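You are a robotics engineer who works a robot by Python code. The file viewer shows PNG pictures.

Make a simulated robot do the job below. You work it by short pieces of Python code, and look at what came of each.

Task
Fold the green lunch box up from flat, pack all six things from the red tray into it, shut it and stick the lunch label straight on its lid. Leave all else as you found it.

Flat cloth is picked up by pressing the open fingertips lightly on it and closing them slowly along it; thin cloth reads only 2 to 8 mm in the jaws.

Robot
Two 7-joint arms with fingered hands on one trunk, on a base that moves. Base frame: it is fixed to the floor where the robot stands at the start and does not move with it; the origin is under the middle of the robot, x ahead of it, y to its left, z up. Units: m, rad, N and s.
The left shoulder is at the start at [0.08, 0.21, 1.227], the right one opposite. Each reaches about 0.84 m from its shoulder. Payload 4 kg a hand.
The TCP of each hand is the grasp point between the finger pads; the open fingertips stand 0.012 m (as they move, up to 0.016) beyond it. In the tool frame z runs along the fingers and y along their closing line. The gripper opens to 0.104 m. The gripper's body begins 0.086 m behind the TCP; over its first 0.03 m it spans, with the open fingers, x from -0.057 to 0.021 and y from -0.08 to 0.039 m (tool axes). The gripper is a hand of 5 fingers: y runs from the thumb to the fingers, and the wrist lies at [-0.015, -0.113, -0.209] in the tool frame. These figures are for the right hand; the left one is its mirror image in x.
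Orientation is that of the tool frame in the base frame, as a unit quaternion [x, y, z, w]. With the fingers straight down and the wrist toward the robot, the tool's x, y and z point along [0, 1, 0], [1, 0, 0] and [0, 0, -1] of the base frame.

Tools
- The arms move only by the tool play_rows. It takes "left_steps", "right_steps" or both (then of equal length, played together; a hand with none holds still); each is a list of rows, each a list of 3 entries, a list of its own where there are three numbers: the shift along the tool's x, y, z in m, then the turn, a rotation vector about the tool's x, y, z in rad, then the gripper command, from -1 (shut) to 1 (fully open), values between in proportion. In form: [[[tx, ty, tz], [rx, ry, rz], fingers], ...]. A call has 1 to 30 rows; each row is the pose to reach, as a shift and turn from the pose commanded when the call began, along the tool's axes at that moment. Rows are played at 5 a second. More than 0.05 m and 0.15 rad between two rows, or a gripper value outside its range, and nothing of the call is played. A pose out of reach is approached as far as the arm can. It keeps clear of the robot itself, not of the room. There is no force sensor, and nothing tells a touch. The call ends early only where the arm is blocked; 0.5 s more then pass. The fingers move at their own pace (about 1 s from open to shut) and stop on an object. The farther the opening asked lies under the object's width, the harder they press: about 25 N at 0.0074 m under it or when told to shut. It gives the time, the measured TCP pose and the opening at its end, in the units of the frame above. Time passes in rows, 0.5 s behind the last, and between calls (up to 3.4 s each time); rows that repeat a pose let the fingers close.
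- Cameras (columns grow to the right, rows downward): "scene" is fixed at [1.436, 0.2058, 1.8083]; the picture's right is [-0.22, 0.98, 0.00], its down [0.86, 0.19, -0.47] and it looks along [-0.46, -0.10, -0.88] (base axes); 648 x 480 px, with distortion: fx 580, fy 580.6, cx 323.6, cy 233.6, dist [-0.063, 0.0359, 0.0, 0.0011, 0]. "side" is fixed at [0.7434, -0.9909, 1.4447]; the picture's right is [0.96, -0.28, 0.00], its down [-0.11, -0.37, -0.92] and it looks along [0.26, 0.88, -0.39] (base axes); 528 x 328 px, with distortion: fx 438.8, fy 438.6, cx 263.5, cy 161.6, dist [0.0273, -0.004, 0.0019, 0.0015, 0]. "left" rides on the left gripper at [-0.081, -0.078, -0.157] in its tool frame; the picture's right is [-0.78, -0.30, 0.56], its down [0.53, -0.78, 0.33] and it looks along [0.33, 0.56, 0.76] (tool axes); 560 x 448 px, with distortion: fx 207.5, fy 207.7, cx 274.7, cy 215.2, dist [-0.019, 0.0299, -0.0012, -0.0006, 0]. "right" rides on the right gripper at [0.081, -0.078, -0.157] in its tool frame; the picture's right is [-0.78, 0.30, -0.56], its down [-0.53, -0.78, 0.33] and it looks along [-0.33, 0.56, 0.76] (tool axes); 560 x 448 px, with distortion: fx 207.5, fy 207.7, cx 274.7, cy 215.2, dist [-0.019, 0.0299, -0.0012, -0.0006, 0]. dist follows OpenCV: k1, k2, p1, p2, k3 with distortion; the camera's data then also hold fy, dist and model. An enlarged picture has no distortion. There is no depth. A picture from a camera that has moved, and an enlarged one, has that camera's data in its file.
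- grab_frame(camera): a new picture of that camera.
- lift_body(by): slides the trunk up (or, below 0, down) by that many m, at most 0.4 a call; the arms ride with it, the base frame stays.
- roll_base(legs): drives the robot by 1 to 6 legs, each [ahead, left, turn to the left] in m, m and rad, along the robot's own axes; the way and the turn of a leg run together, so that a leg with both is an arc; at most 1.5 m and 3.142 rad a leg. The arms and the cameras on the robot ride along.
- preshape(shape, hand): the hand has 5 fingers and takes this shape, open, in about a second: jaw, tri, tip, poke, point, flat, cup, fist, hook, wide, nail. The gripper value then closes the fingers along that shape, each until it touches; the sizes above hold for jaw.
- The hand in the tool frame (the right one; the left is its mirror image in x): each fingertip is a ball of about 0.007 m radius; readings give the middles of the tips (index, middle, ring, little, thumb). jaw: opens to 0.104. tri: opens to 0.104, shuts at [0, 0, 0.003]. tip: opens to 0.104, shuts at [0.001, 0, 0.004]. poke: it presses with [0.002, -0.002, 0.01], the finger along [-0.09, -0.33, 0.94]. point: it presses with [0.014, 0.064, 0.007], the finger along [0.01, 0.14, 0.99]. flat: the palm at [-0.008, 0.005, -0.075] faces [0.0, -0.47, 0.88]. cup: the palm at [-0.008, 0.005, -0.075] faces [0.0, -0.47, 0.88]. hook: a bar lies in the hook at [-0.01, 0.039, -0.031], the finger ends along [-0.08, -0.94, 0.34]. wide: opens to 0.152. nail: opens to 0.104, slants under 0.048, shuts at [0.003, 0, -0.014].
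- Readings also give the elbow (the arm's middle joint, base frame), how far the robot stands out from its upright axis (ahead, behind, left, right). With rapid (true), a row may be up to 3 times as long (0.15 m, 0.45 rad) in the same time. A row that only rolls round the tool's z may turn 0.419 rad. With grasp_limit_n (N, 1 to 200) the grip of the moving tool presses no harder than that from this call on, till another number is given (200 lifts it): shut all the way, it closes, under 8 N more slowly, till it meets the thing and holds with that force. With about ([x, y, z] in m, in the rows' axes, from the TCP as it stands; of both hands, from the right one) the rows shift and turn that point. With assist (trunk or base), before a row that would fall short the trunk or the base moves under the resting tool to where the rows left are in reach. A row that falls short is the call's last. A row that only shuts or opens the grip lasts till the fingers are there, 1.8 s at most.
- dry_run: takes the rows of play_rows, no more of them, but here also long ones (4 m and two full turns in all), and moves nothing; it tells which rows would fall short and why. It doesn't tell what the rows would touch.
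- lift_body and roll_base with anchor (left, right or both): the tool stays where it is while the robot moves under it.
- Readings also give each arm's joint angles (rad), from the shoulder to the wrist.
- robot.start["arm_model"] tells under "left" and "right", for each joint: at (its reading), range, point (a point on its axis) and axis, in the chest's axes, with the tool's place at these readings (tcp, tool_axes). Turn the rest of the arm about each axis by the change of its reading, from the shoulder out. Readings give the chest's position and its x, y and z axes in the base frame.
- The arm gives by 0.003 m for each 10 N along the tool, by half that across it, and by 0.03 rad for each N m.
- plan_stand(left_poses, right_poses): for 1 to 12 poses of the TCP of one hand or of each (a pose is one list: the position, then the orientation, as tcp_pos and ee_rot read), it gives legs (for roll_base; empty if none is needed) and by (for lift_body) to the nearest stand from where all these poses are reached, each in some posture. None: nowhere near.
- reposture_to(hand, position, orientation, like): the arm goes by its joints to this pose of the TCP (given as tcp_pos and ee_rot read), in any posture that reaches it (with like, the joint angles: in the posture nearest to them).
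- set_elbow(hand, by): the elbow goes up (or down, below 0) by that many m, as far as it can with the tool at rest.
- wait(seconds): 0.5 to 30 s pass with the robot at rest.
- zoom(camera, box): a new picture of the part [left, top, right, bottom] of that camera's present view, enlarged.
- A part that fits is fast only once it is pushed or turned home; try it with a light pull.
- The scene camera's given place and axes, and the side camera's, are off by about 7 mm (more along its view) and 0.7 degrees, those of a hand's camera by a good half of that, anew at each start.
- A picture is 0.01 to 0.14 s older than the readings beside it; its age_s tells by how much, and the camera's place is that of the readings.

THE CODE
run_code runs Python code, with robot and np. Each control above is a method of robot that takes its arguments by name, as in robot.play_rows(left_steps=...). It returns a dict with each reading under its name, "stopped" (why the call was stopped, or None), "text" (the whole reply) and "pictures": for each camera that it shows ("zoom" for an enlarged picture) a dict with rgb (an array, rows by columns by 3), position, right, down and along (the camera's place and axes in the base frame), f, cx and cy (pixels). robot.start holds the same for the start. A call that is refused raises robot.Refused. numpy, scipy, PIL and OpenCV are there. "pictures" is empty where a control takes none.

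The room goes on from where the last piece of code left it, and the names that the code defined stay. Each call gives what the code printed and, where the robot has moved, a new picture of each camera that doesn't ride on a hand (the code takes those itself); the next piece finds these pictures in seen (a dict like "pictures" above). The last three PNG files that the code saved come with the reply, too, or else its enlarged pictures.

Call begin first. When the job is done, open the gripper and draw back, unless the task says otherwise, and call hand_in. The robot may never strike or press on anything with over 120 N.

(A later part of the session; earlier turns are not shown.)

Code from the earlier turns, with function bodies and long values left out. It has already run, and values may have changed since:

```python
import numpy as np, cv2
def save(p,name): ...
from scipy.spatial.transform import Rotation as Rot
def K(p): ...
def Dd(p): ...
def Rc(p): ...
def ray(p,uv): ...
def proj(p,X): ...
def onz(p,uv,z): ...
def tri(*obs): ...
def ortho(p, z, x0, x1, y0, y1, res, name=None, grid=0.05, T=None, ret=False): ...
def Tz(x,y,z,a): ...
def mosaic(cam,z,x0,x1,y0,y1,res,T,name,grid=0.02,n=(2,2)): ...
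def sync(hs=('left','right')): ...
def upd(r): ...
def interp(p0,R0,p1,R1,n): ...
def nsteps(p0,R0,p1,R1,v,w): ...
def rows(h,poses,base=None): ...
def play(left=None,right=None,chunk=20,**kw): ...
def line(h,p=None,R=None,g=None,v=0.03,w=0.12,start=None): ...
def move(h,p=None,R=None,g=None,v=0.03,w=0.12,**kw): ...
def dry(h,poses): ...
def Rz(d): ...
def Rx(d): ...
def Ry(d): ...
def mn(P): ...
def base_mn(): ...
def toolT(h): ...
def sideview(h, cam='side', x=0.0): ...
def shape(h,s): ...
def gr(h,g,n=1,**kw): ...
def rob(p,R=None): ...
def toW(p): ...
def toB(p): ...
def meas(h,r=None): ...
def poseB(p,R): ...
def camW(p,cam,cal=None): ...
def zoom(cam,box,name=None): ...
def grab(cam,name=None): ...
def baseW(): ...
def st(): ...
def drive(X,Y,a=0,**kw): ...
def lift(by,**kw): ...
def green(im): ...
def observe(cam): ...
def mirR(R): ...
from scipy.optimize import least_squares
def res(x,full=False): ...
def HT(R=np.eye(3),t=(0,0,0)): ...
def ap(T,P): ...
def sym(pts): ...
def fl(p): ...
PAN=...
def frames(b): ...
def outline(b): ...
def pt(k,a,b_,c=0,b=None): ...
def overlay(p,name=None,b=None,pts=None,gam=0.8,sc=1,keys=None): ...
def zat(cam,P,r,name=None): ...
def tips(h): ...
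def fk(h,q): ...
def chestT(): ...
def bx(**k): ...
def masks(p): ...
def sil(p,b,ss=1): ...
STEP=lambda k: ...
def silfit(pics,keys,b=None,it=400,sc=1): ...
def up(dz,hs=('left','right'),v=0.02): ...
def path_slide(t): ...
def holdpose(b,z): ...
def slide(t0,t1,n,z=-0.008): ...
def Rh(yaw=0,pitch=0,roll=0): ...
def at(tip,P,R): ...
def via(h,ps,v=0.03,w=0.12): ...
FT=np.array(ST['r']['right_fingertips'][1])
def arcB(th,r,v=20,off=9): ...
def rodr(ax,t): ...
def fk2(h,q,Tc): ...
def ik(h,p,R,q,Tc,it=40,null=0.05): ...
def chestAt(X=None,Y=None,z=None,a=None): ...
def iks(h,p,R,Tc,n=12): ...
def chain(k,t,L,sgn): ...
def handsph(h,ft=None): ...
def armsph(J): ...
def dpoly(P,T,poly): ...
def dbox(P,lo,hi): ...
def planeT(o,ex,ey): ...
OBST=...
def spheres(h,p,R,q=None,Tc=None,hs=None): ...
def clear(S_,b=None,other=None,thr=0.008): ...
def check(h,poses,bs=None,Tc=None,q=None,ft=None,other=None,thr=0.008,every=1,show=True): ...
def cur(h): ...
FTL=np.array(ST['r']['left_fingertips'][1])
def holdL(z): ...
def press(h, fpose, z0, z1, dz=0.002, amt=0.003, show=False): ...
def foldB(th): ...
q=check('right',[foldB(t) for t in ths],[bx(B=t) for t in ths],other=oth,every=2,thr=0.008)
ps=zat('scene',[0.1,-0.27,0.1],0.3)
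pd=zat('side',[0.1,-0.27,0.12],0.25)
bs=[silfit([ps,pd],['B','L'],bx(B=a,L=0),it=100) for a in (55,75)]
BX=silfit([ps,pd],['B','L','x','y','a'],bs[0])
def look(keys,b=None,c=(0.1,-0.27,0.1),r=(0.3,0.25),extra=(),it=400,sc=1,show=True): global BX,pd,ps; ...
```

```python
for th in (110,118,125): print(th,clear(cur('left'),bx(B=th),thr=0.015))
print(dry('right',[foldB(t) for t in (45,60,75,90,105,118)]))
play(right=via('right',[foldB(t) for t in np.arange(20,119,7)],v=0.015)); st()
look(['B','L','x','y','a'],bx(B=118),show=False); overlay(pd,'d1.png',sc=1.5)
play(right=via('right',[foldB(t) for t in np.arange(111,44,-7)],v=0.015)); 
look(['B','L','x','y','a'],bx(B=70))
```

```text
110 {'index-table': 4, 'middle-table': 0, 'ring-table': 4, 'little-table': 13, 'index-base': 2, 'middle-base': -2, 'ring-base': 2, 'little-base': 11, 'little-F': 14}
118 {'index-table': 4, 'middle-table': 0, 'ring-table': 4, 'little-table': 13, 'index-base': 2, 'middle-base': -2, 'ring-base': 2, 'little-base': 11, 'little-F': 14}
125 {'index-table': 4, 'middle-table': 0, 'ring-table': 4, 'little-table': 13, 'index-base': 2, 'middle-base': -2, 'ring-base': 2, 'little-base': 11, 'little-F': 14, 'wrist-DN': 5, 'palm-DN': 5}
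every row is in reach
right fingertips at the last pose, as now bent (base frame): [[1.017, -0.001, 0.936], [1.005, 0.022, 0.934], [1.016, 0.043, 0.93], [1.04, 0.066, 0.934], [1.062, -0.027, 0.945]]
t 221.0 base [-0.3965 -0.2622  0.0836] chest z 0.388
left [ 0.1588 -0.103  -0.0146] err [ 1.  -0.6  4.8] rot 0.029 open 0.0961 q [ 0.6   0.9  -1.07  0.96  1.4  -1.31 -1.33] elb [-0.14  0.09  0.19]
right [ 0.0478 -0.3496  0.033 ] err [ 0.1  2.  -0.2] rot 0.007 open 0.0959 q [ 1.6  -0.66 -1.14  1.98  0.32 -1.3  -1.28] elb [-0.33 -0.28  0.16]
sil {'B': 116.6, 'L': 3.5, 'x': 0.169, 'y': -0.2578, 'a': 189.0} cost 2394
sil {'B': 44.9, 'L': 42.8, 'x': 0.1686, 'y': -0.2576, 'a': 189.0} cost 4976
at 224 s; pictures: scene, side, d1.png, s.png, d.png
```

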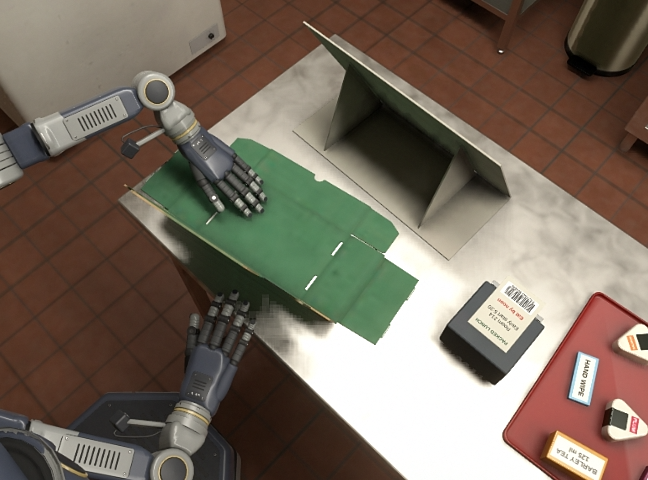

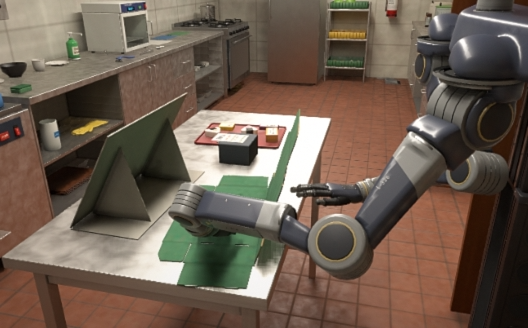

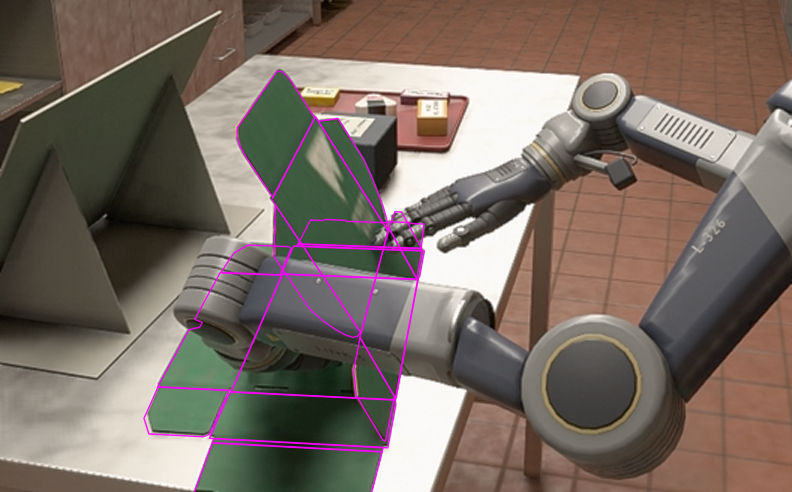

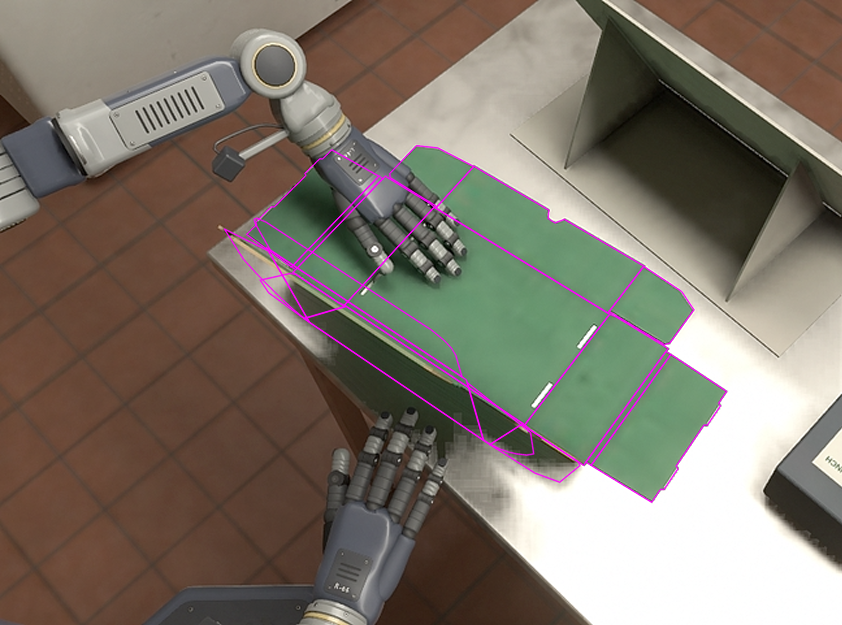

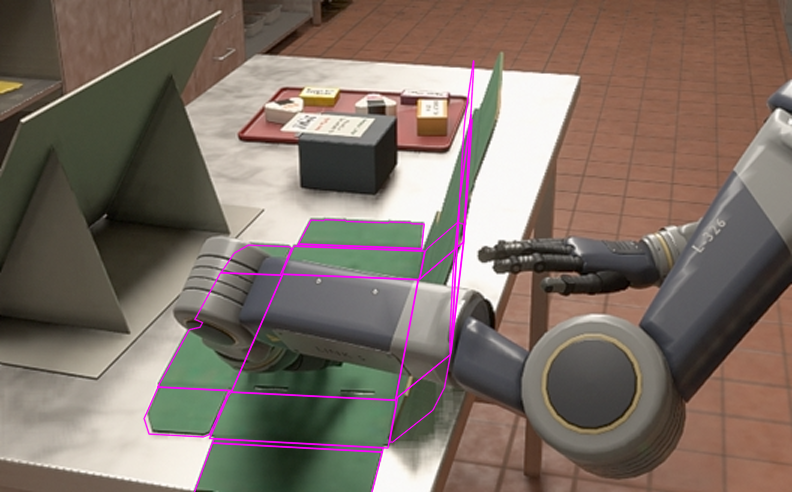

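```python
from scipy.ndimage import map_coordinates
def masks(p):
    f=cv2.GaussianBlur(p['rgb'],(0,0),0.7).astype(np.float32)+1; r,g,b=f[...,0],f[...,1],f[...,2]
    G=(((g-r)/(g+r)>0.06)&((g-b)/(g+b)>0.05)&(g>14))
    bg=((f.min(-1)>175)&~G)|(((r-g)/(r+g)>0.16)&(r>40))
    return G,bg
def edgepts(ds=0.008):
    E=[]
    for k,(par,h,d,o) in PAN.items():
        o=np.array(o,float)/1000
        for i in range(len(o)):
            a,b_=o[i],o[(i+1)%len(o)]; L=np.linalg.norm(b_-a)
            if L<0.012: continue
            n=max(1,int(L/ds)); t=(b_-a)/L
            for s in (np.arange(n)+.5)/n: E.append((k,a+(b_-a)*s,t))
    return E
EP=edgepts(); EK=np.array([e[0] for e in EP]); EA=np.c_[np.array([e[1] for e in EP]),np.zeros(len(EP))]; ET=np.c_[np.array([e[2] for e in EP]),np.zeros(len(EP))]
EI={k:np.where(EK==k)[0] for k in PAN}
def eworld(b):
    F=frames(b); P=np.zeros_like(EA);T=np.zeros_like(EA)
    for k,i in EI.items(): P[i]=ap(F[k],EA[i]);T[i]=ET[i]@F[k][:3,:3].T
    return P,T,F
def visible(p,P,F,occ):
    o=p['position']; d=P-o; L=np.linalg.norm(d,axis=1); u=d/L[:,None]; vis=(u@p['along'])>0.45
    for k in PAN:
        n=F[k][:3,2]; t=((F[k][:3,3]-o)@n)/(u@n+1e-12); c=(t>0)&(t<L-0.004)
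        if c.any(): vis[np.where(c)[0][dpoly(o+u[c]*t[c,None],F[k],np.array(PAN[k][3])/1000.)<1e-5]]=False
    for N_,C_,r_ in occ:
        w=C_-o; ok=np.linalg.norm(w,axis=1)>r_+0.012; w=w[ok]; rr=r_[ok]; t=u@w.T; dd=np.sqrt(np.maximum((w*w).sum(1)-t*t,0))
        vis&=~((dd<rr+0.003)&(t>0)&(t<L[:,None])).any(1)
    return vis
def efit(pics,keys,b=None,rng=(0.008,0.005,0.003,0.002),quiet=False,occ=None):
    b=dict(b or BX); occ=[cur('left'),cur('right')] if occ is None else occ; s=np.array([STEP(k) for k in keys]); x0=np.array([b[k] for k in keys]); x=np.zeros(len(keys))
    ims=[np.sqrt(cv2.GaussianBlur(p['rgb'],(0,0),0.8).astype(np.float32)) for p in pics]
    def mk(x): c=dict(b); c.update(zip(keys,map(float,x0+x*s))); return c
    for rg in rng:
        P,T,F=eworld(mk(x)); data=[]
        for p,im in zip(pics,ims):
            H,W=im.shape[:2]; idx=np.where(visible(p,P,F,occ))[0]
            if len(idx)==0: continue
            uv=proj(p,P[idx]); t=proj(p,P[idx]+T[idx]*0.001)-uv; t/=np.linalg.norm(t,axis=1)[:,None]+1e-9; n=np.c_[-t[:,1],t[:,0]]
            k=p['f']/((P[idx]-p['position'])@p['along']); ss=np.linspace(-1,1,41); R_=np.maximum(rg*k,2.0)
            ok=(uv>R_[:,None]+3).all(1)&(uv[:,0]<W-R_-3)&(uv[:,1]<H-R_-3); idx,uv,t,n,k,R_=[a[ok] for a in(idx,uv,t,n,k,R_)]
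            if len(idx)==0: continue
            Q=uv[:,None]+n[:,None]*(R_[:,None]*ss)[...,None]; g=0
            for o in(-2,0,2):
                A=Q+t[:,None]*o+n[:,None];B=Q+t[:,None]*o-n[:,None]
                g=g+np.stack([map_coordinates(im[...,c],[A[...,1],A[...,0]],order=1)-map_coordinates(im[...,c],[B[...,1],B[...,0]],order=1) for c in range(3)],-1)/3
            g=np.linalg.norm(g,axis=-1); j=(np.minimum(g,3)*(1-0.4*ss**2)+0.05*g).argmax(1); gm=g[np.arange(len(j)),j]; ok=(gm>0.6)&(j>0)&(j<40)
            data.append((p,idx[ok],Q[np.arange(len(j)),j][ok],n[ok],k[ok],np.minimum(gm[ok]/2,1)))
        def r_(x):
            P,_,_=eworld(mk(x)); return np.concatenate([((proj(p,P[i])-q)*n).sum(1)/k*w/0.001 for p,i,q,n,k,w in data if len(i)]+[x*0.4])
        sol=least_squares(r_,x,loss='cauchy',diff_step=None,max_nfev=15); x=sol.x
    c=mk(x)
    if not quiet: print('edge',{k:round(c[k],4 if k in 'xyz' else 1) for k in keys},'n',len(sol.fun),'med',round(float(np.median(np.abs(sol.fun))),2))
    return c
BX=silfit([ps,pd],['B'],bx(B=72,L=0),it=60)
pl=grab('left');pr=grab('right')
BX=efit([ps,pd,pl,pr],['B','L','T','x','y','a'])
overlay(pd,'d.png',sc=1.5);overlay(pr,'r.png',sc=1.5);overlay(pl,'l.png',sc=1.5);
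```

```text
sil {'B': 72.4} cost 8430
edge {'B': 70.2, 'L': 2.9, 'T': -1.9, 'x': 0.1692, 'y': -0.2588, 'a': 189.2} n 1273 med 0.3
at 224 s; pictures: d.png, r.png, l.png
```

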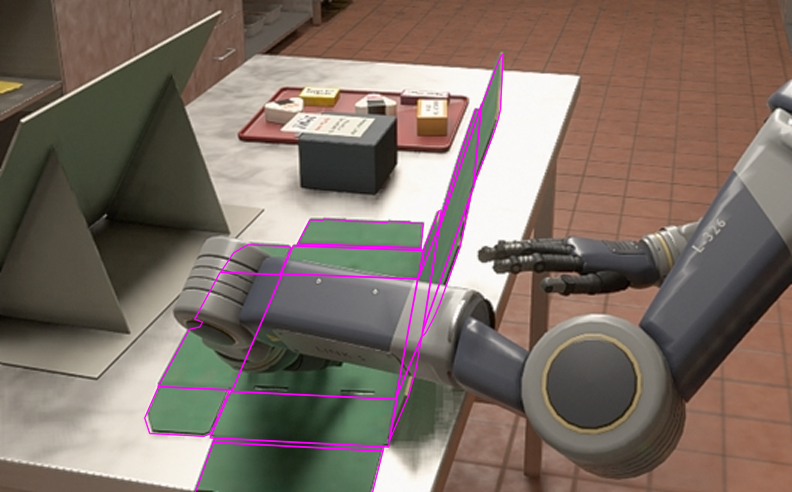

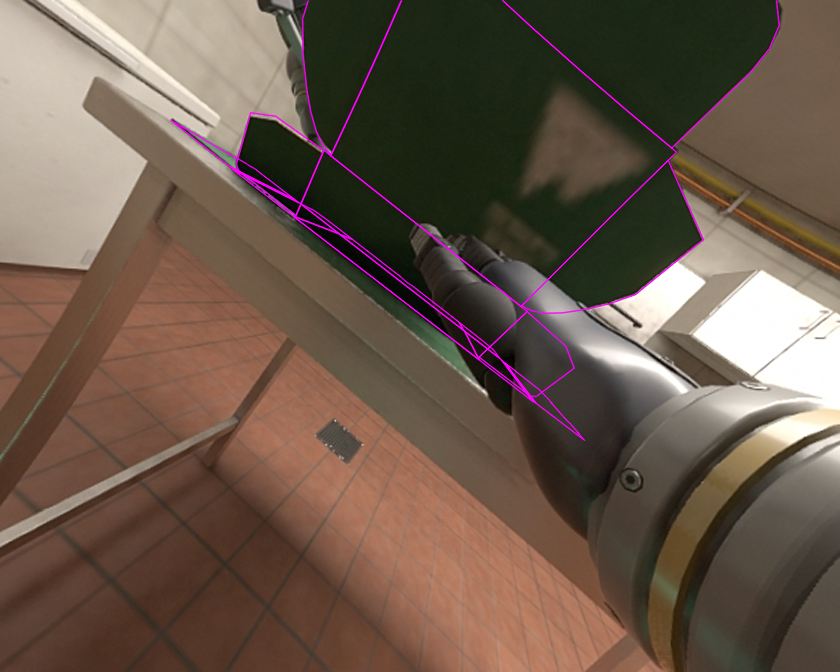

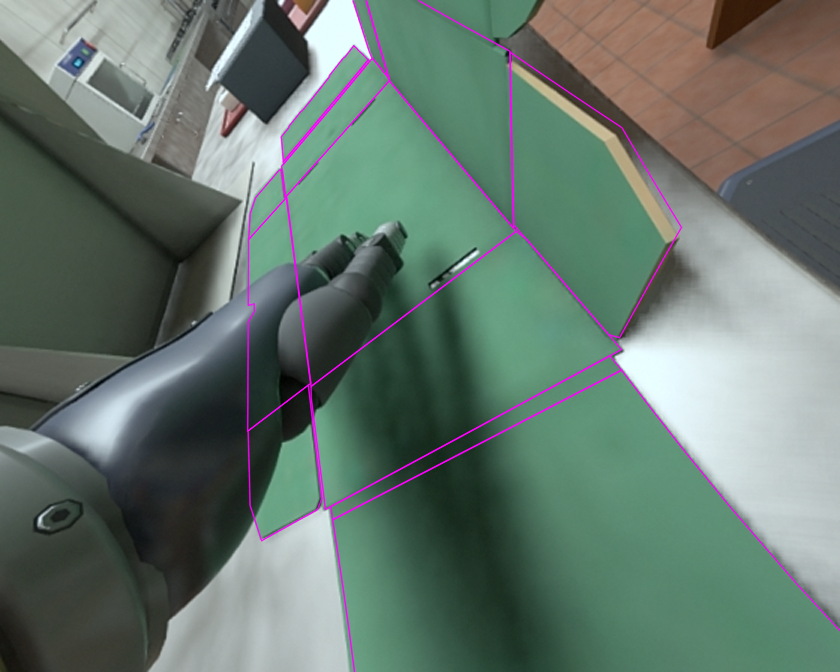

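```python
BX.update(B=71.5,L=0,T=0)
OBST['table']=lambda P:dbox(P,[0.009,-1.25,-0.11],[0.635,0.016,0.0])
def holdL(z,u=-95,v=-105,yaw=-75,pitch=0):
    P=pt('base',u,v); P[2]=z; return at(FTL,P,Rh(yaw,pitch,0))
for a in [(-95,-105,-75,0),(-70,-110,-80,5),(-60,-130,-80,0),(-100,-80,-80,8)]:
    print(a); check('left',[holdL(0.01,*a)],bx(B=138),thr=0.02)
def foldB(th):
    r=np.interp(th,[0,30,60,90,140],[122,112,100,85,80]); R=Rh(np.interp(th,[0,30,60,90],[8,20,30,30]),np.interp(th,[0,30,60,90,140],[63,52,38,25,5]))
    return at(FT,arcB(th,r,v=np.interp(th,[0,60,100],[55,45,10])),R)
tt=(60,75,90,105,120,134)
check('right',[foldB(t) for t in tt],[bx(B=t) for t in tt]); print(dry('right',[foldB(t) for t in tt]))
```

```text
(-95, -105, -75, 0)
0 [ 0.208 -0.04  -0.009]  q [ 0.5  1.  -1.   0.6  1.5 -1.3 -1.4] elb [-0.11  0.09  0.23] {'index-table': 7, 'middle-table': 2, 'ring-table': 7, 'little-table': 14, 'index-base': 5, 'middle-base': 8, 'index-F': 6, 'middle-F': 0, 'ring-F': 5, 'index-FN': 9, 'middle-FN': 8, 'ring-FN': 5, 'little-FN': 12, 'index-ON': 8, 'middle-ON': 14}
(-70, -110, -80, 5)
0 [ 0.192 -0.038 -0.019]  q [ 0.6  1.  -1.   0.6  1.5 -1.4 -1.6] elb [-0.11  0.09  0.22] {'index-table': 6, 'middle-table': 2, 'ring-table': 6, 'little-table': 11, 'index-base': 4, 'middle-base': 0, 'ring-base': 9, 'middle-F': 5, 'ring-F': 4, 'middle-FN': 10, 'ring-FN': 4, 'little-FN': 9, 'index-ON': 4, 'middle-ON': 6, 'ring-ON': 9}
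(-60, -130, -80, 0)
0 [ 0.178 -0.018 -0.009]  q [ 0.6  1.  -1.   0.7  1.5 -1.4 -1.5] elb [-0.13  0.11  0.22] {'index-table': 7, 'middle-table': 2, 'ring-table': 7, 'little-table': 14, 'index-base': 13, 'middle-base': 3, 'ring-base': 13, 'middle-F': 15, 'ring-F': 15, 'middle-FN': 16, 'ring-FN': 5, 'little-FN': 12, 'index-ON': 5, 'middle-ON': 0, 'ring-ON': 5}
(-100, -80, -80, 8)
0 [ 0.226 -0.065 -0.024]  q [ 0.3  1.1 -0.9  0.2  1.6 -1.3 -1.8] elb [-0.07  0.05  0.24] {'index-table': 5, 'middle-table': 2, 'ring-table': 6, 'little-table': 9, 'thumb-table': 20, 'index-base': 3, 'middle-base': 13, 'index-F': 3, 'middle-F': 0, 'ring-F': 4, 'little-F': 7, 'index-FN': 16, 'middle-FN': 19, 'ring-FN': 16, 'little-FN': 7, 'index-ON': 17, 'thumb-ON': 18}
0 [-0.026 -0.351  0.002]  q [ 1.2 -0.8 -0.4  1.9  1.1 -1.2 -1.9] elb [-0.41 -0.27  0.19] {'middle-L': 0, 'ring-L': 4}
1 [-0.011 -0.339  0.015]  q [ 1.2 -0.8 -0.6  2.   0.9 -1.1 -1.6] elb [-0.42 -0.27  0.18] {'middle-L': 0, 'ring-L': 3}
2 [ 0.004 -0.326  0.023]  q [ 1.2 -0.7 -0.8  2.   0.6 -1.  -1.4] elb [-0.41 -0.28  0.17] {'middle-B': 6, 'ring-B': 4, 'middle-L': 0, 'ring-L': 2}
3 [ 0.019 -0.317  0.03 ]  q [ 1.2 -0.7 -1.   2.   0.3 -1.1 -1.1] elb [-0.4  -0.29  0.16] {'middle-B': 5, 'ring-B': 3, 'middle-L': 0, 'ring-L': 1}
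4 [ 0.034 -0.316  0.033]  q [ 1.4 -0.6 -1.2  2.   0.1 -1.2 -0.9] elb [-0.37 -0.31  0.14] {'middle-B': 4, 'ring-B': 2, 'middle-L': 0, 'ring-L': 1}
5 [ 0.047 -0.315  0.031]  q [ 1.5 -0.5 -1.5  1.9 -0.  -1.3 -0.8] elb [-0.34 -0.32  0.13] {'middle-B': 3, 'ring-B': 2, 'middle-L': 0, 'ring-L': 1}
every row is in reach
right fingertips at the last pose, as now bent (base frame): [[0.989, -0.028, 0.917], [0.979, -0.005, 0.914], [0.99, 0.016, 0.912], [1.013, 0.039, 0.923], [1.03, -0.056, 0.935]]
at 224 s; pictures: scene, side
```

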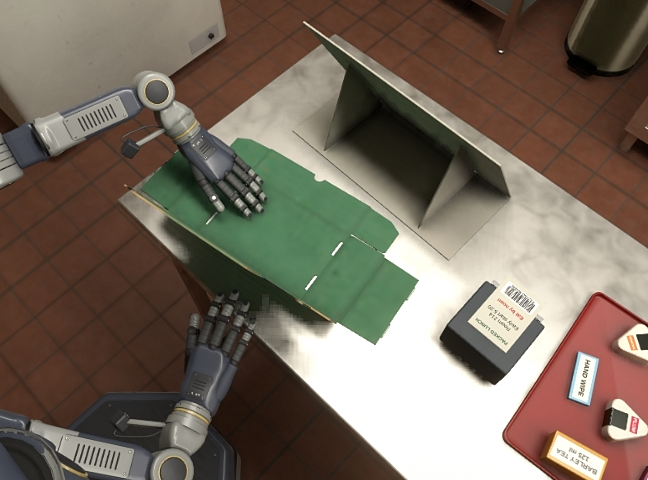

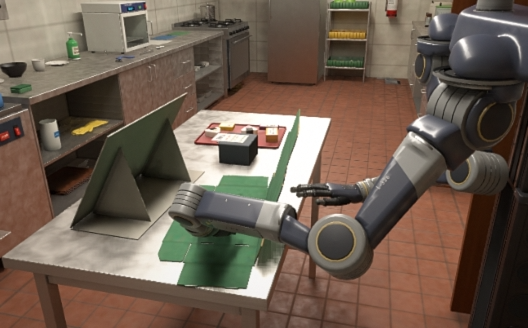

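```python
up(0.03,('left',)); sync(['left'])
hl=lambda z: holdL(z,-55,-100,-80,0)
print(clear(spheres('left',*hl(0.01)),bx(B=138),thr=0.003))
move('left',*hl(0.035)); 
zL=press('left',hl,0.012,0.0)
play(right=via('right',[foldB(t) for t in np.arange(50,135,7)],v=0.015)); st()
def look(keys,b=None,c=None,r=(0.3,0.25),sil_=None,hands=('left','right'),show='sd',rng=(0.012,0.008,0.005,0.003,0.002),sc=1):
    global BX,ps,pd,pl,pr
    b=b or BX; c=(b['x'],b['y'],0.08) if c is None else c
    ps=zat('scene',c,r[0]);pd=zat('side',c,r[1]); pl=grab('left');pr=grab('right')
    pics=[ps,pd]+[{'left':pl,'right':pr}[h] for h in hands]
    if sil_: b=silfit([ps,pd],sil_,b,it=60*len(sil_),sc=sc)
    BX=efit(pics,keys,b,rng=rng) if keys else b
    for s_ in show: overlay({'s':ps,'d':pd,'l':pl,'r':pr}[s_],s_+'.png',sc=1.3 if s_=='s' else 1.5)
look(['B','L','T','x','y','a'],bx(B=134),sil_=['B','L'],show='d'); import shutil; shutil.copy('d.png','d1.png')
play(right=via('right',[foldB(t) for t in np.arange(127,60,-7)],v=0.015)); 
look(['B','L','T','x','y','a'],bx(B=88,L=0),sil_=['B'],show='d')
```

```text
{'middle-base': 1}
press left aim 0.0 lag 3.4 tips z [10.3  7.1 10.4 18.7 31.9]
t 234.2 base [-0.3965 -0.2622  0.0836] chest z 0.388
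left [ 0.1783 -0.05   -0.0157] err [ 0.3 -1.3  3.7] rot 0.032 open 0.0961 q [ 0.6   0.96 -1.    0.78  1.44 -1.36 -1.47] elb [-0.13  0.09  0.2 ]
right [ 0.0458 -0.3129  0.0322] err [-1.3  2.5  0.9] rot 0.005 open 0.0959 q [ 1.62 -0.83 -1.32  1.94 -0.12 -1.24 -1.1 ] elb [-0.32 -0.25  0.19]
sil {'B': 129.5, 'L': 3.5} cost 8388
edge {'B': 125.3, 'L': 10.0, 'T': -8.8, 'x': 0.1768, 'y': -0.2596, 'a': 192.4} n 829 med 0.35
sil {'B': 85.3} cost 4915
edge {'B': 84.2, 'L': 0.9, 'T': -3.3, 'x': 0.1778, 'y': -0.2595, 'a': 192.5} n 1215 med 0.38
at 237 s; pictures: scene, side, d1.png, d.png
```

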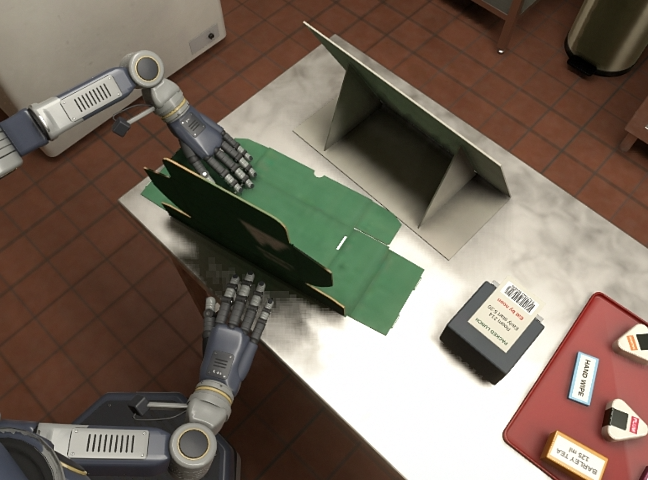

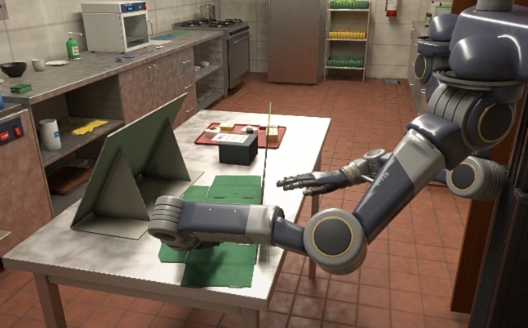

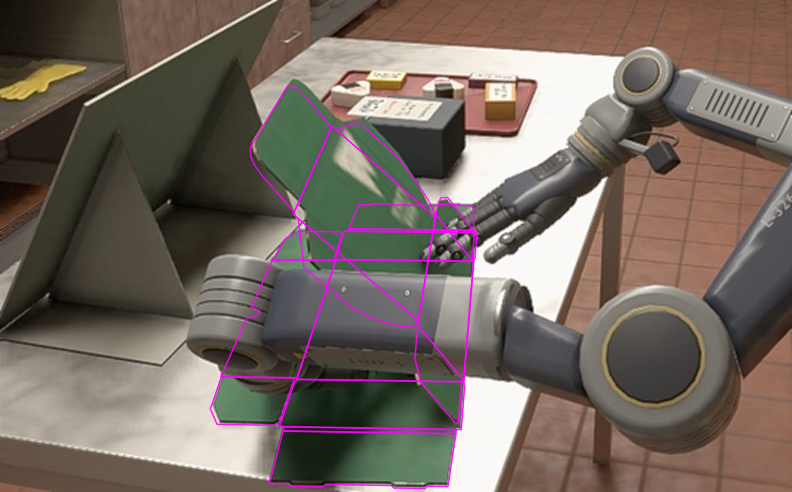

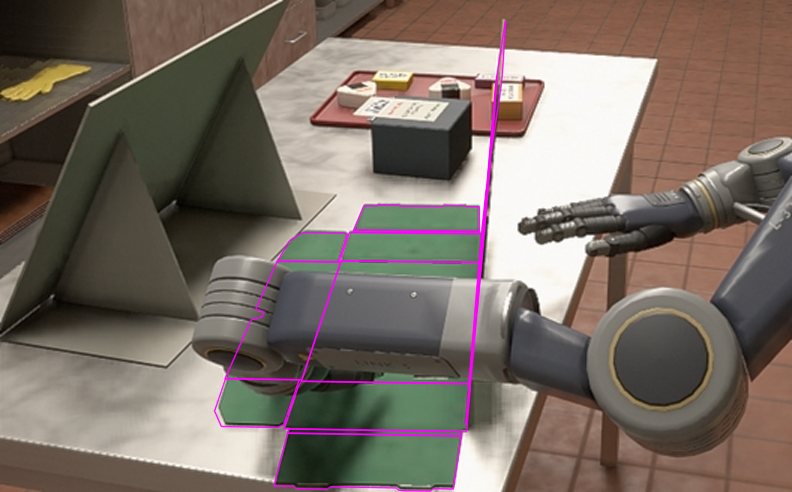

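```python
def foldB(th):
    r=np.interp(th,[0,30,60,90,140],[122,112,100,84,78]); R=Rh(np.interp(th,[0,30,60,90],[8,20,30,40]),np.interp(th,[0,30,60,90,140],[63,52,38,25,5]))
    return at(FT,arcB(th,r,v=-70),R)
tt=(70,90,105,120,135)
check('right',[foldB(t) for t in tt],[bx(B=t) for t in tt],other=cur('left')); print(dry('right',[foldB(t) for t in tt]))
print(clear(cur('left'),bx(B=137),thr=0.01))
zat('scene',[0.35,-0.45,0],0.1,'a.png');
```

```text
0 [-0.025 -0.25   0.011]  q [ 1.1 -1.  -0.6  1.9  0.9 -1.  -1.9] elb [-0.44 -0.24  0.23] {'middle-L': 1, 'ring-L': 4}
1 [ 0.003 -0.258  0.022]  q [ 1.3 -0.9 -0.9  2.   0.5 -1.1 -1.5] elb [-0.39 -0.25  0.2 ] {'middle-B': 5, 'ring-B': 2, 'middle-L': 1, 'ring-L': 0}
2 [ 0.019 -0.258  0.029]  q [ 1.4 -0.8 -1.1  2.   0.2 -1.2 -1.3] elb [-0.38 -0.26  0.18] {'middle-B': 4, 'ring-B': 1, 'middle-L': 0, 'ring-L': -1}
3 [ 0.034 -0.257  0.031]  q [ 1.5 -0.7 -1.3  1.9  0.  -1.2 -1.1] elb [-0.36 -0.27  0.17] {'middle-B': 3, 'ring-B': 0, 'middle-L': 0, 'ring-L': -1}
4 [ 0.048 -0.255  0.03 ]  q [ 1.6 -0.7 -1.5  1.8 -0.1 -1.3 -1. ] elb [-0.33 -0.27  0.16] {'middle-B': 1, 'ring-B': 0, 'middle-L': 0, 'ring-L': 0}
every row is in reach
right fingertips at the last pose, as now bent (base frame): [[0.961, -0.095, 0.914], [0.947, -0.074, 0.912], [0.955, -0.051, 0.91], [0.973, -0.026, 0.921], [1.006, -0.116, 0.933]]
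{'index-table': 4, 'middle-table': -1, 'ring-table': 4, 'index-base': 2, 'middle-base': -3, 'ring-base': 2, 'ring-F': 3, 'ring-FN': 9, 'little-FN': 10, 'index-ON': 8, 'ring-ON': 9}
at 237 s; pictures: scene, side, a.png
```

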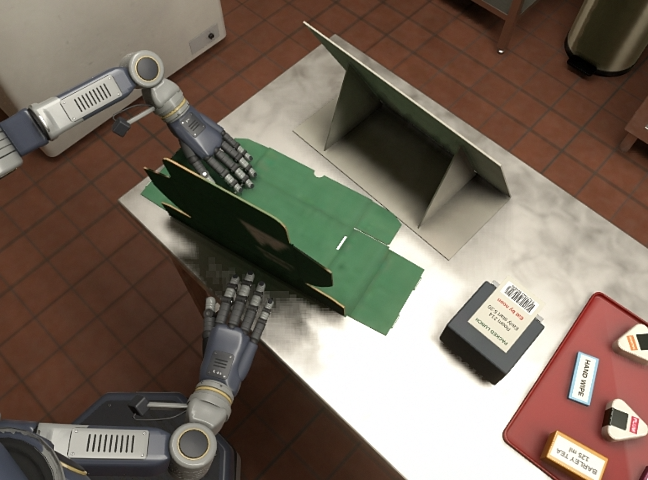

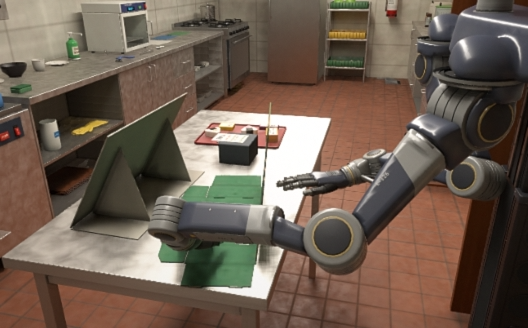

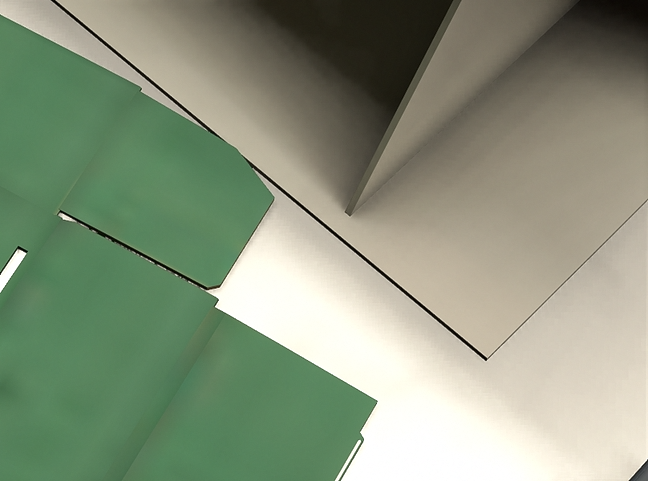

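```python
play(right=via('right',[foldB(t) for t in [68,75,82,90,97,104,111,118,125,130,134]],v=0.015)); st()
look(['B','L','T','x','y','a'],bx(B=132,L=2,T=0),sil_=['B','L'],show='d'); shutil.copy('d.png','d1.png')
play(right=via('right',[foldB(t) for t in np.arange(127,60,-7)],v=0.015)); 
look(['B','L','T','x','y','a'],bx(B=88,L=0,T=0),sil_=['B'],show='dl')
```

```text
t 240.9 base [-0.3965 -0.2622  0.0836] chest z 0.387
left [ 0.1786 -0.0501 -0.0141] err [ 0.6 -1.4  5.3] rot 0.032 open 0.0961 q [ 0.6   0.96 -1.    0.79  1.44 -1.36 -1.46] elb [-0.13  0.1   0.2 ]
right [ 0.0462 -0.2544  0.0298] err [-0.6  1.1 -0.1] rot 0.009 open 0.0959 q [ 1.61 -0.87 -1.4   1.84 -0.15 -1.25 -1.16] elb [-0.33 -0.24  0.2 ]
sil {'B': 130.6, 'L': 4.2} cost 3112
edge {'B': 132.3, 'L': 2.0, 'T': -2.4, 'x': 0.1769, 'y': -0.2603, 'a': 192.5} n 881 med 0.24
sil {'B': 99.0} cost 2385
edge {'B': 96.6, 'L': 3.2, 'T': -1.5, 'x': 0.1774, 'y': -0.2601, 'a': 192.5} n 1096 med 0.31
at 245 s; pictures: scene, side, d1.png, d.png, l.png
```

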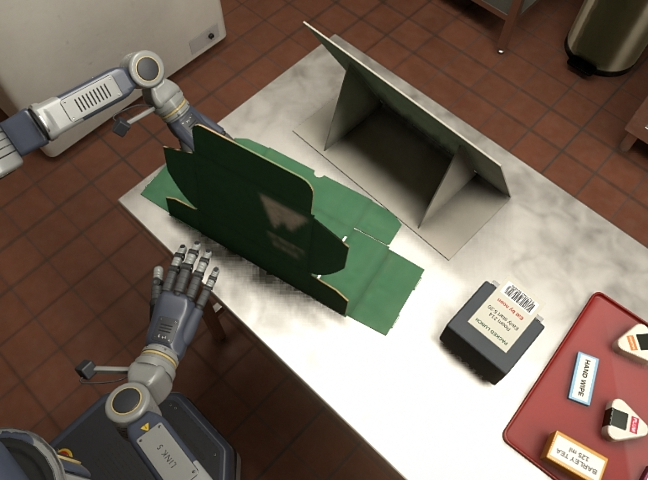

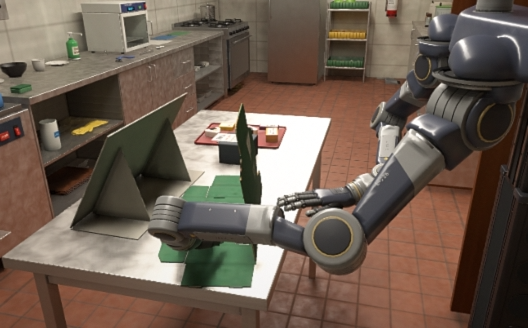

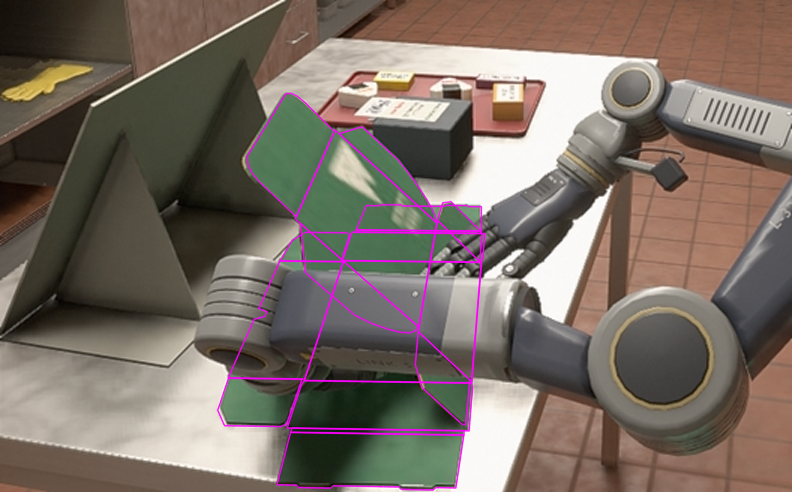

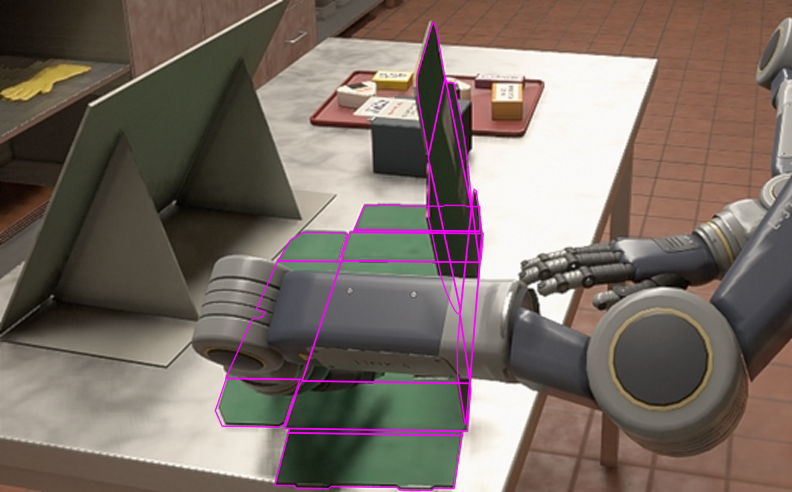

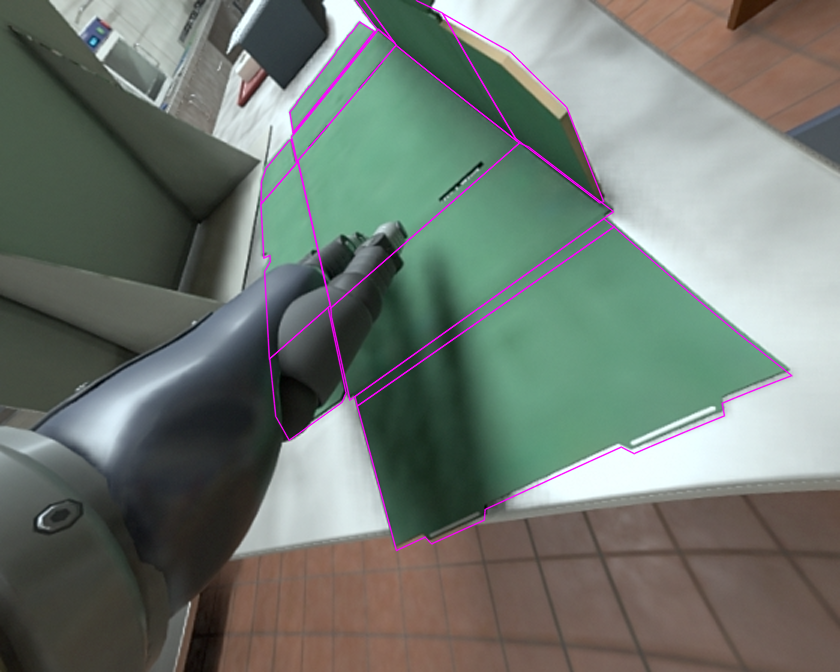

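```python
BX.update(B=98.,L=1.,T=0.)
up(0.05,('left',)); sync()
wl=[([0.12,0.05,0.14],Rh(-60))]; wr=[([-0.04,-0.42,0.10],Rh(30,25)),([-0.02,-0.55,0.16],Rh(20,5))]
check('left',wl,thr=0.02);check('right',wr,thr=0.02)
play(left=via('left',wl),right=via('right',wr))
lift(0.19); shape('right','jaw'); st()
def pinchT(b,dz=0,g=None):
    F=frames(b)['T']; z=-F[:3,0]; y=F[:3,2]; P=pt('T',22,0,0,b=b)-z*dz
    return (P+np.cross(y,z)*0.005,np.array([np.cross(y,z),y,z]).T,g)
print(pinchT(BX))
q=check('right',[(pinchT(BX,0.09)[0]+[0,-0.1,0],pinchT(BX)[1]),pinchT(BX,0.09),pinchT(BX)],thr=0.02)
path=[bx(z=0.04),bx(z=0.04,x=0.06,y=-0.24),bx(z=0.04,x=0.055,y=-0.24,a=230),bx(z=0.04,x=0.07,y=-0.24,a=270),bx(z=0.0,x=0.07,y=-0.24,a=270)]
check('right',[pinchT(b) for b in path],path,q=q,thr=0.0)
print(dry('right',[pinchT(BX,0.09),pinchT(BX)]+[pinchT(b) for b in path]))
```

```text
0 [0.12 0.05 0.14]  q [ 1.   1.1 -1.   1.3  1.4 -1.6 -0.9] elb [-0.2   0.18  0.23] {}
0 [-0.04 -0.42  0.1 ]  q [ 1.4  1.6 -2.5  2.3 -0.8 -0.6  2. ] elb [-0.27 -0.77  0.41] {}
Traceback (most recent call last):
  File "code42", line 5, in <module>
    check('left',wl,thr=0.02);check('right',wr,thr=0.02)
                              ~~~~~^^^^^^^^^^^^^^^^^^^^^
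  File "code28", line 95, in check
    for s_ in interp(prev[0],prev[1],ps[0],ps[1],nsteps(prev[0],prev[1],ps[0],ps[1],0.06,0.3))[:-1]: q,e=ik(h,s_[0],s_[1],q,Tc)
                                                 ~~~~~~^^^^^^^^^^^^^^^^^^^^^^^^^^^^^^^^^^^^^^
  File "code7", line 19, in nsteps
    return max(1,int(np.ceil(max(np.linalg.norm(p1-p0)/v,Rot.from_matrix(R0.T@R1).magnitude()/w)-1e-6)))
                                                ~~^~~
TypeError: unsupported operand type(s) for -: 'list' and 'list'
at 246 s; pictures: scene, side
```

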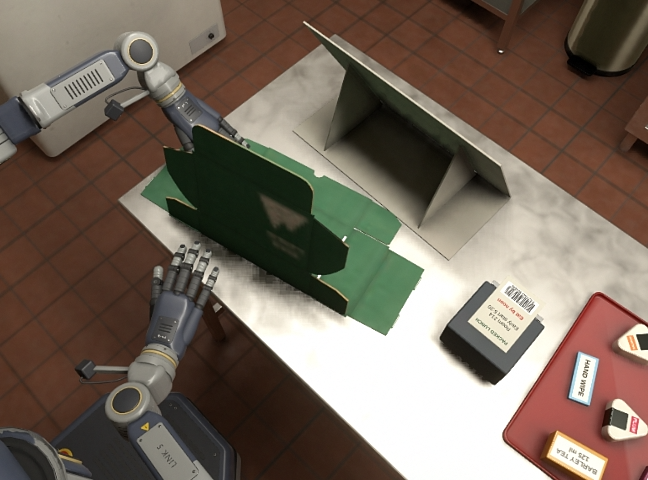

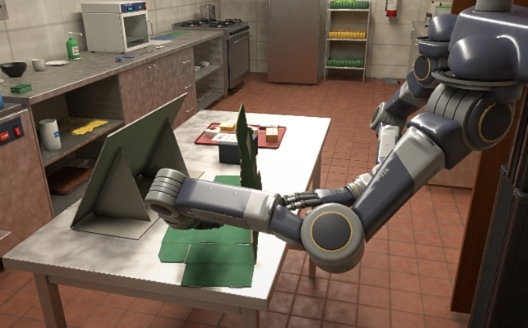

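```python
def interp(p0,R0,p1,R1,n):
    p0=np.array(p0,float);p1=np.array(p1,float); rv=Rot.from_matrix(R0.T@R1).as_rotvec()
    return [(p0+(p1-p0)*t,R0@Rot.from_rotvec(rv*t).as_matrix()) for t in np.arange(1,n+1)/n]
def nsteps(p0,R0,p1,R1,v,w):
    return max(1,int(np.ceil(max(np.linalg.norm(np.array(p1)-p0)/v,Rot.from_matrix(R0.T@R1).magnitude()/w)-1e-6)))
st()
wl=[([0.12,0.05,0.14],Rh(-60))]; wr=[([-0.04,-0.42,0.10],Rh(30,25)),([-0.0,-0.55,0.16],Rh(20,5))]
check('right',wr,thr=0.02); print(dry('right',wr))
```

```text
t 245.7 base [-0.3965 -0.2622  0.0836] chest z 0.385
left [ 0.1771 -0.0498  0.0298] err [0. 0. 0.] rot 0.0 open 0.0961 q [ 0.64  1.02 -1.03  0.91  1.44 -1.43 -1.33] elb [-0.13  0.11  0.22]
right [-0.0342 -0.2478  0.0062] err [0. 0. 0.] rot 0.0 open 0.0959 q [ 1.04  0.76 -2.56  1.92 -1.02 -0.94  1.74] elb [-0.22 -0.67  0.18]
0 [-0.04 -0.42  0.1 ]  q [ 1.4  1.6 -2.5  2.3 -0.8 -0.6  2. ] elb [-0.27 -0.77  0.41] {}
1 [-0.   -0.55  0.16]  q [ 1.5  2.1 -2.   2.2  1.5 -0.2  0.4] elb [-0.33 -0.73  0.54] {}
right hand would fall short: row 1, 2 (row 1: joint 3 at its end (1 is at the shoulder); short by 0.179 m and 0.175 rad; another posture of the arm reaches the last pose; with assist the robot looks for a place from which the rows are in reach)
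right fingertips at the last pose, as now bent (base frame): [[1.148, 0.167, 1.042], [1.142, 0.19, 1.039], [1.154, 0.211, 1.042], [1.183, 0.227, 1.049], [1.183, 0.132, 1.061]]
at 246 s; pictures: scene, side
```

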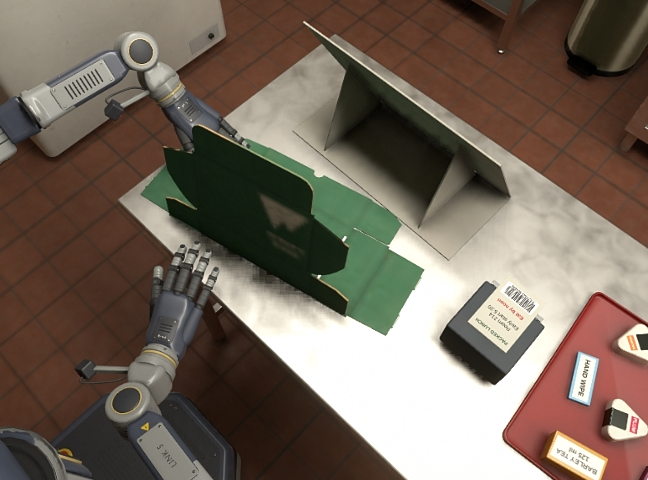

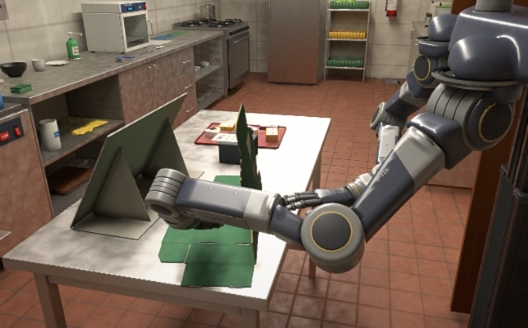

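```python
play(left=via('left',wl))
lift(0.19); drive(-0.55,-0.26,0); st()
def repos(h,p,R,like=None):
    a,b=poseB(p,R); kw=dict(hand=h,position=a,orientation=b)
    if like is not None: kw['like']=[float(v) for v in like]
    r=upd(robot.reposture_to(**kw)); sync(); return r
QN=[0.5,0.5,-0.55,1.9,0.2,-1.7,0.2]
repos('right',[-0.12,-0.5,0.30],Rh(5,0),QN); st()
```

```text
base [-0.548  -0.2597  0.0836] [0.608, 0.27, 0.503, 0.466]
t 252.2 base [-0.548  -0.2597  0.0836] chest z 0.575
left [-0.0363  0.0542  0.333 ] err [0. 0. 0.] rot 0.0 open 0.0961 q [ 1.04  1.05 -0.97  1.35  1.42 -1.58 -0.93] elb [-0.35  0.18  0.42]
right [-0.191  -0.2453  0.1963] err [0. 0. 0.] rot 0.0 open 0.0959 q [ 1.04  0.76 -2.56  1.92 -1.02 -0.94  1.73] elb [-0.37 -0.66  0.37]
t 256.7 base [-0.548  -0.2597  0.0836] chest z 0.573
left [-0.0328  0.0538  0.3303] err [0. 0. 0.] rot 0.0 open 0.0961 q [ 1.04  1.06 -0.96  1.35  1.43 -1.58 -0.92] elb [-0.35  0.18  0.42]
right [-0.119  -0.4994  0.3002] err [0. 0. 0.] rot 0.0 open 0.0959 q [ 0.76  0.28 -0.59  2.14  0.29 -1.72 -0.08] elb [-0.43 -0.53  0.28]
at 257 s; pictures: scene, side
```

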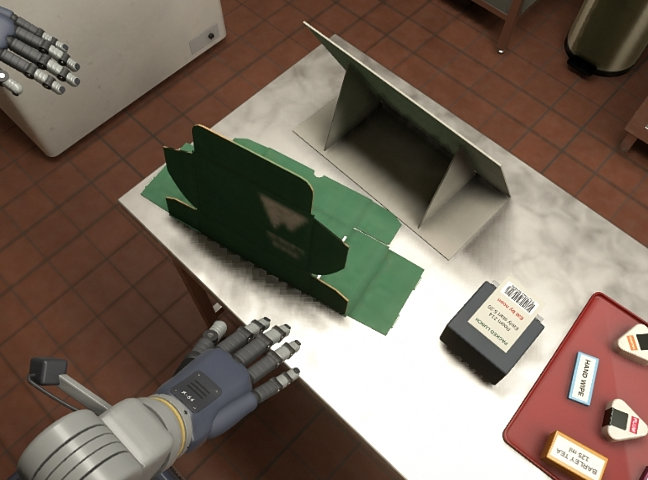

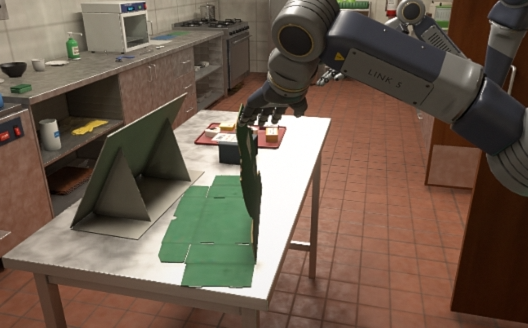

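```python
shape('right','jaw'); drive(-0.42,-0.22,0)
look(['B','L','T','x','y','a'],show='')
def pinchT(b,dz=0,g=None):
    F=frames(b)['T']; z=-F[:3,0]; y=F[:3,2]; P=pt('T',22,0,0,b=b)-z*dz
    return (P+np.cross(y,z)*0.005,np.array([np.cross(y,z),y,z]).T,g)
print(pinchT(BX))
q=check('right',[(pinchT(BX,0.07)[0]+[-0.05,-0.1,0],pinchT(BX)[1]),pinchT(BX,0.07),pinchT(BX)],thr=0.02)
path=[bx(z=0.04),bx(z=0.04,x=0.06,y=-0.24),bx(z=0.04,x=0.055,y=-0.24,a=230),bx(z=0.04,x=0.07,y=-0.24,a=270),bx(z=0.0,x=0.07,y=-0.24,a=270)]
check('right',[pinchT(b) for b in path],path,q=q,thr=0.0)
print(dry('right',[pinchT(BX,0.07),pinchT(BX)]+[pinchT(b) for b in path]))
```

```text
base [-0.4222 -0.2198 -0.432 ] [0.611, 0.27, 0.504, 0.319]
edge {'B': 95.3, 'L': 5.6, 'T': -2.8, 'x': 0.1769, 'y': -0.2601, 'a': 192.4} n 1602 med 0.34
(array([ 0.1365, -0.2639,  0.2464]), array([[-0.2154,  0.9669, -0.1368],
       [ 0.9765,  0.2132, -0.0302],
       [-0.    , -0.1401, -0.9901]]), None)
0 [ 0.096 -0.362  0.316]  q [ 0.4  0.7 -0.6  1.7  0.4 -1.8  0.2] elb [-0.17 -0.51  0.34] {'index-T': 7, 'middle-T': 7, 'ring-T': 16}
1 [ 0.146 -0.262  0.316]  q [ 0.1  0.9 -0.7  1.4  0.4 -1.6  0.4] elb [-0.12 -0.46  0.38] {}
2 [ 0.136 -0.264  0.246]  q [ 0.1  0.8 -0.8  1.4  0.3 -1.5  0.4] elb [-0.15 -0.47  0.35] {}
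0 [ 0.136 -0.264  0.286]  q [ 0.1  0.8 -0.7  1.4  0.4 -1.6  0.4] elb [-0.13 -0.47  0.36] {}
1 [ 0.02  -0.244  0.286]  q [ 0.2  0.6 -0.9  1.8  0.2 -1.8  0.6] elb [-0.18 -0.48  0.32] {}
2 [ 0.025 -0.268  0.286]  q [ 0.4  0.7 -0.9  1.8  0.7 -1.7 -0.1] elb [-0.19 -0.51  0.33] {}
3 [ 0.065 -0.28   0.286]  q [ 0.4  0.9 -0.9  1.4  1.2 -1.6 -0.8] elb [-0.13 -0.54  0.39] {}
4 [ 0.065 -0.28   0.246]  q [ 0.4  0.9 -1.   1.4  1.2 -1.5 -0.9] elb [-0.14 -0.54  0.37] {}
every row is in reach
right fingertips at the last pose, as now bent (base frame): [[1.024, -0.088, 1.086], [1.009, -0.08, 1.084], [0.994, -0.073, 1.088], [0.981, -0.065, 1.108], [1.079, 0.014, 1.103]]
at 260 s; pictures: scene, side, 540_zoom.png, 542_zoom.png
```

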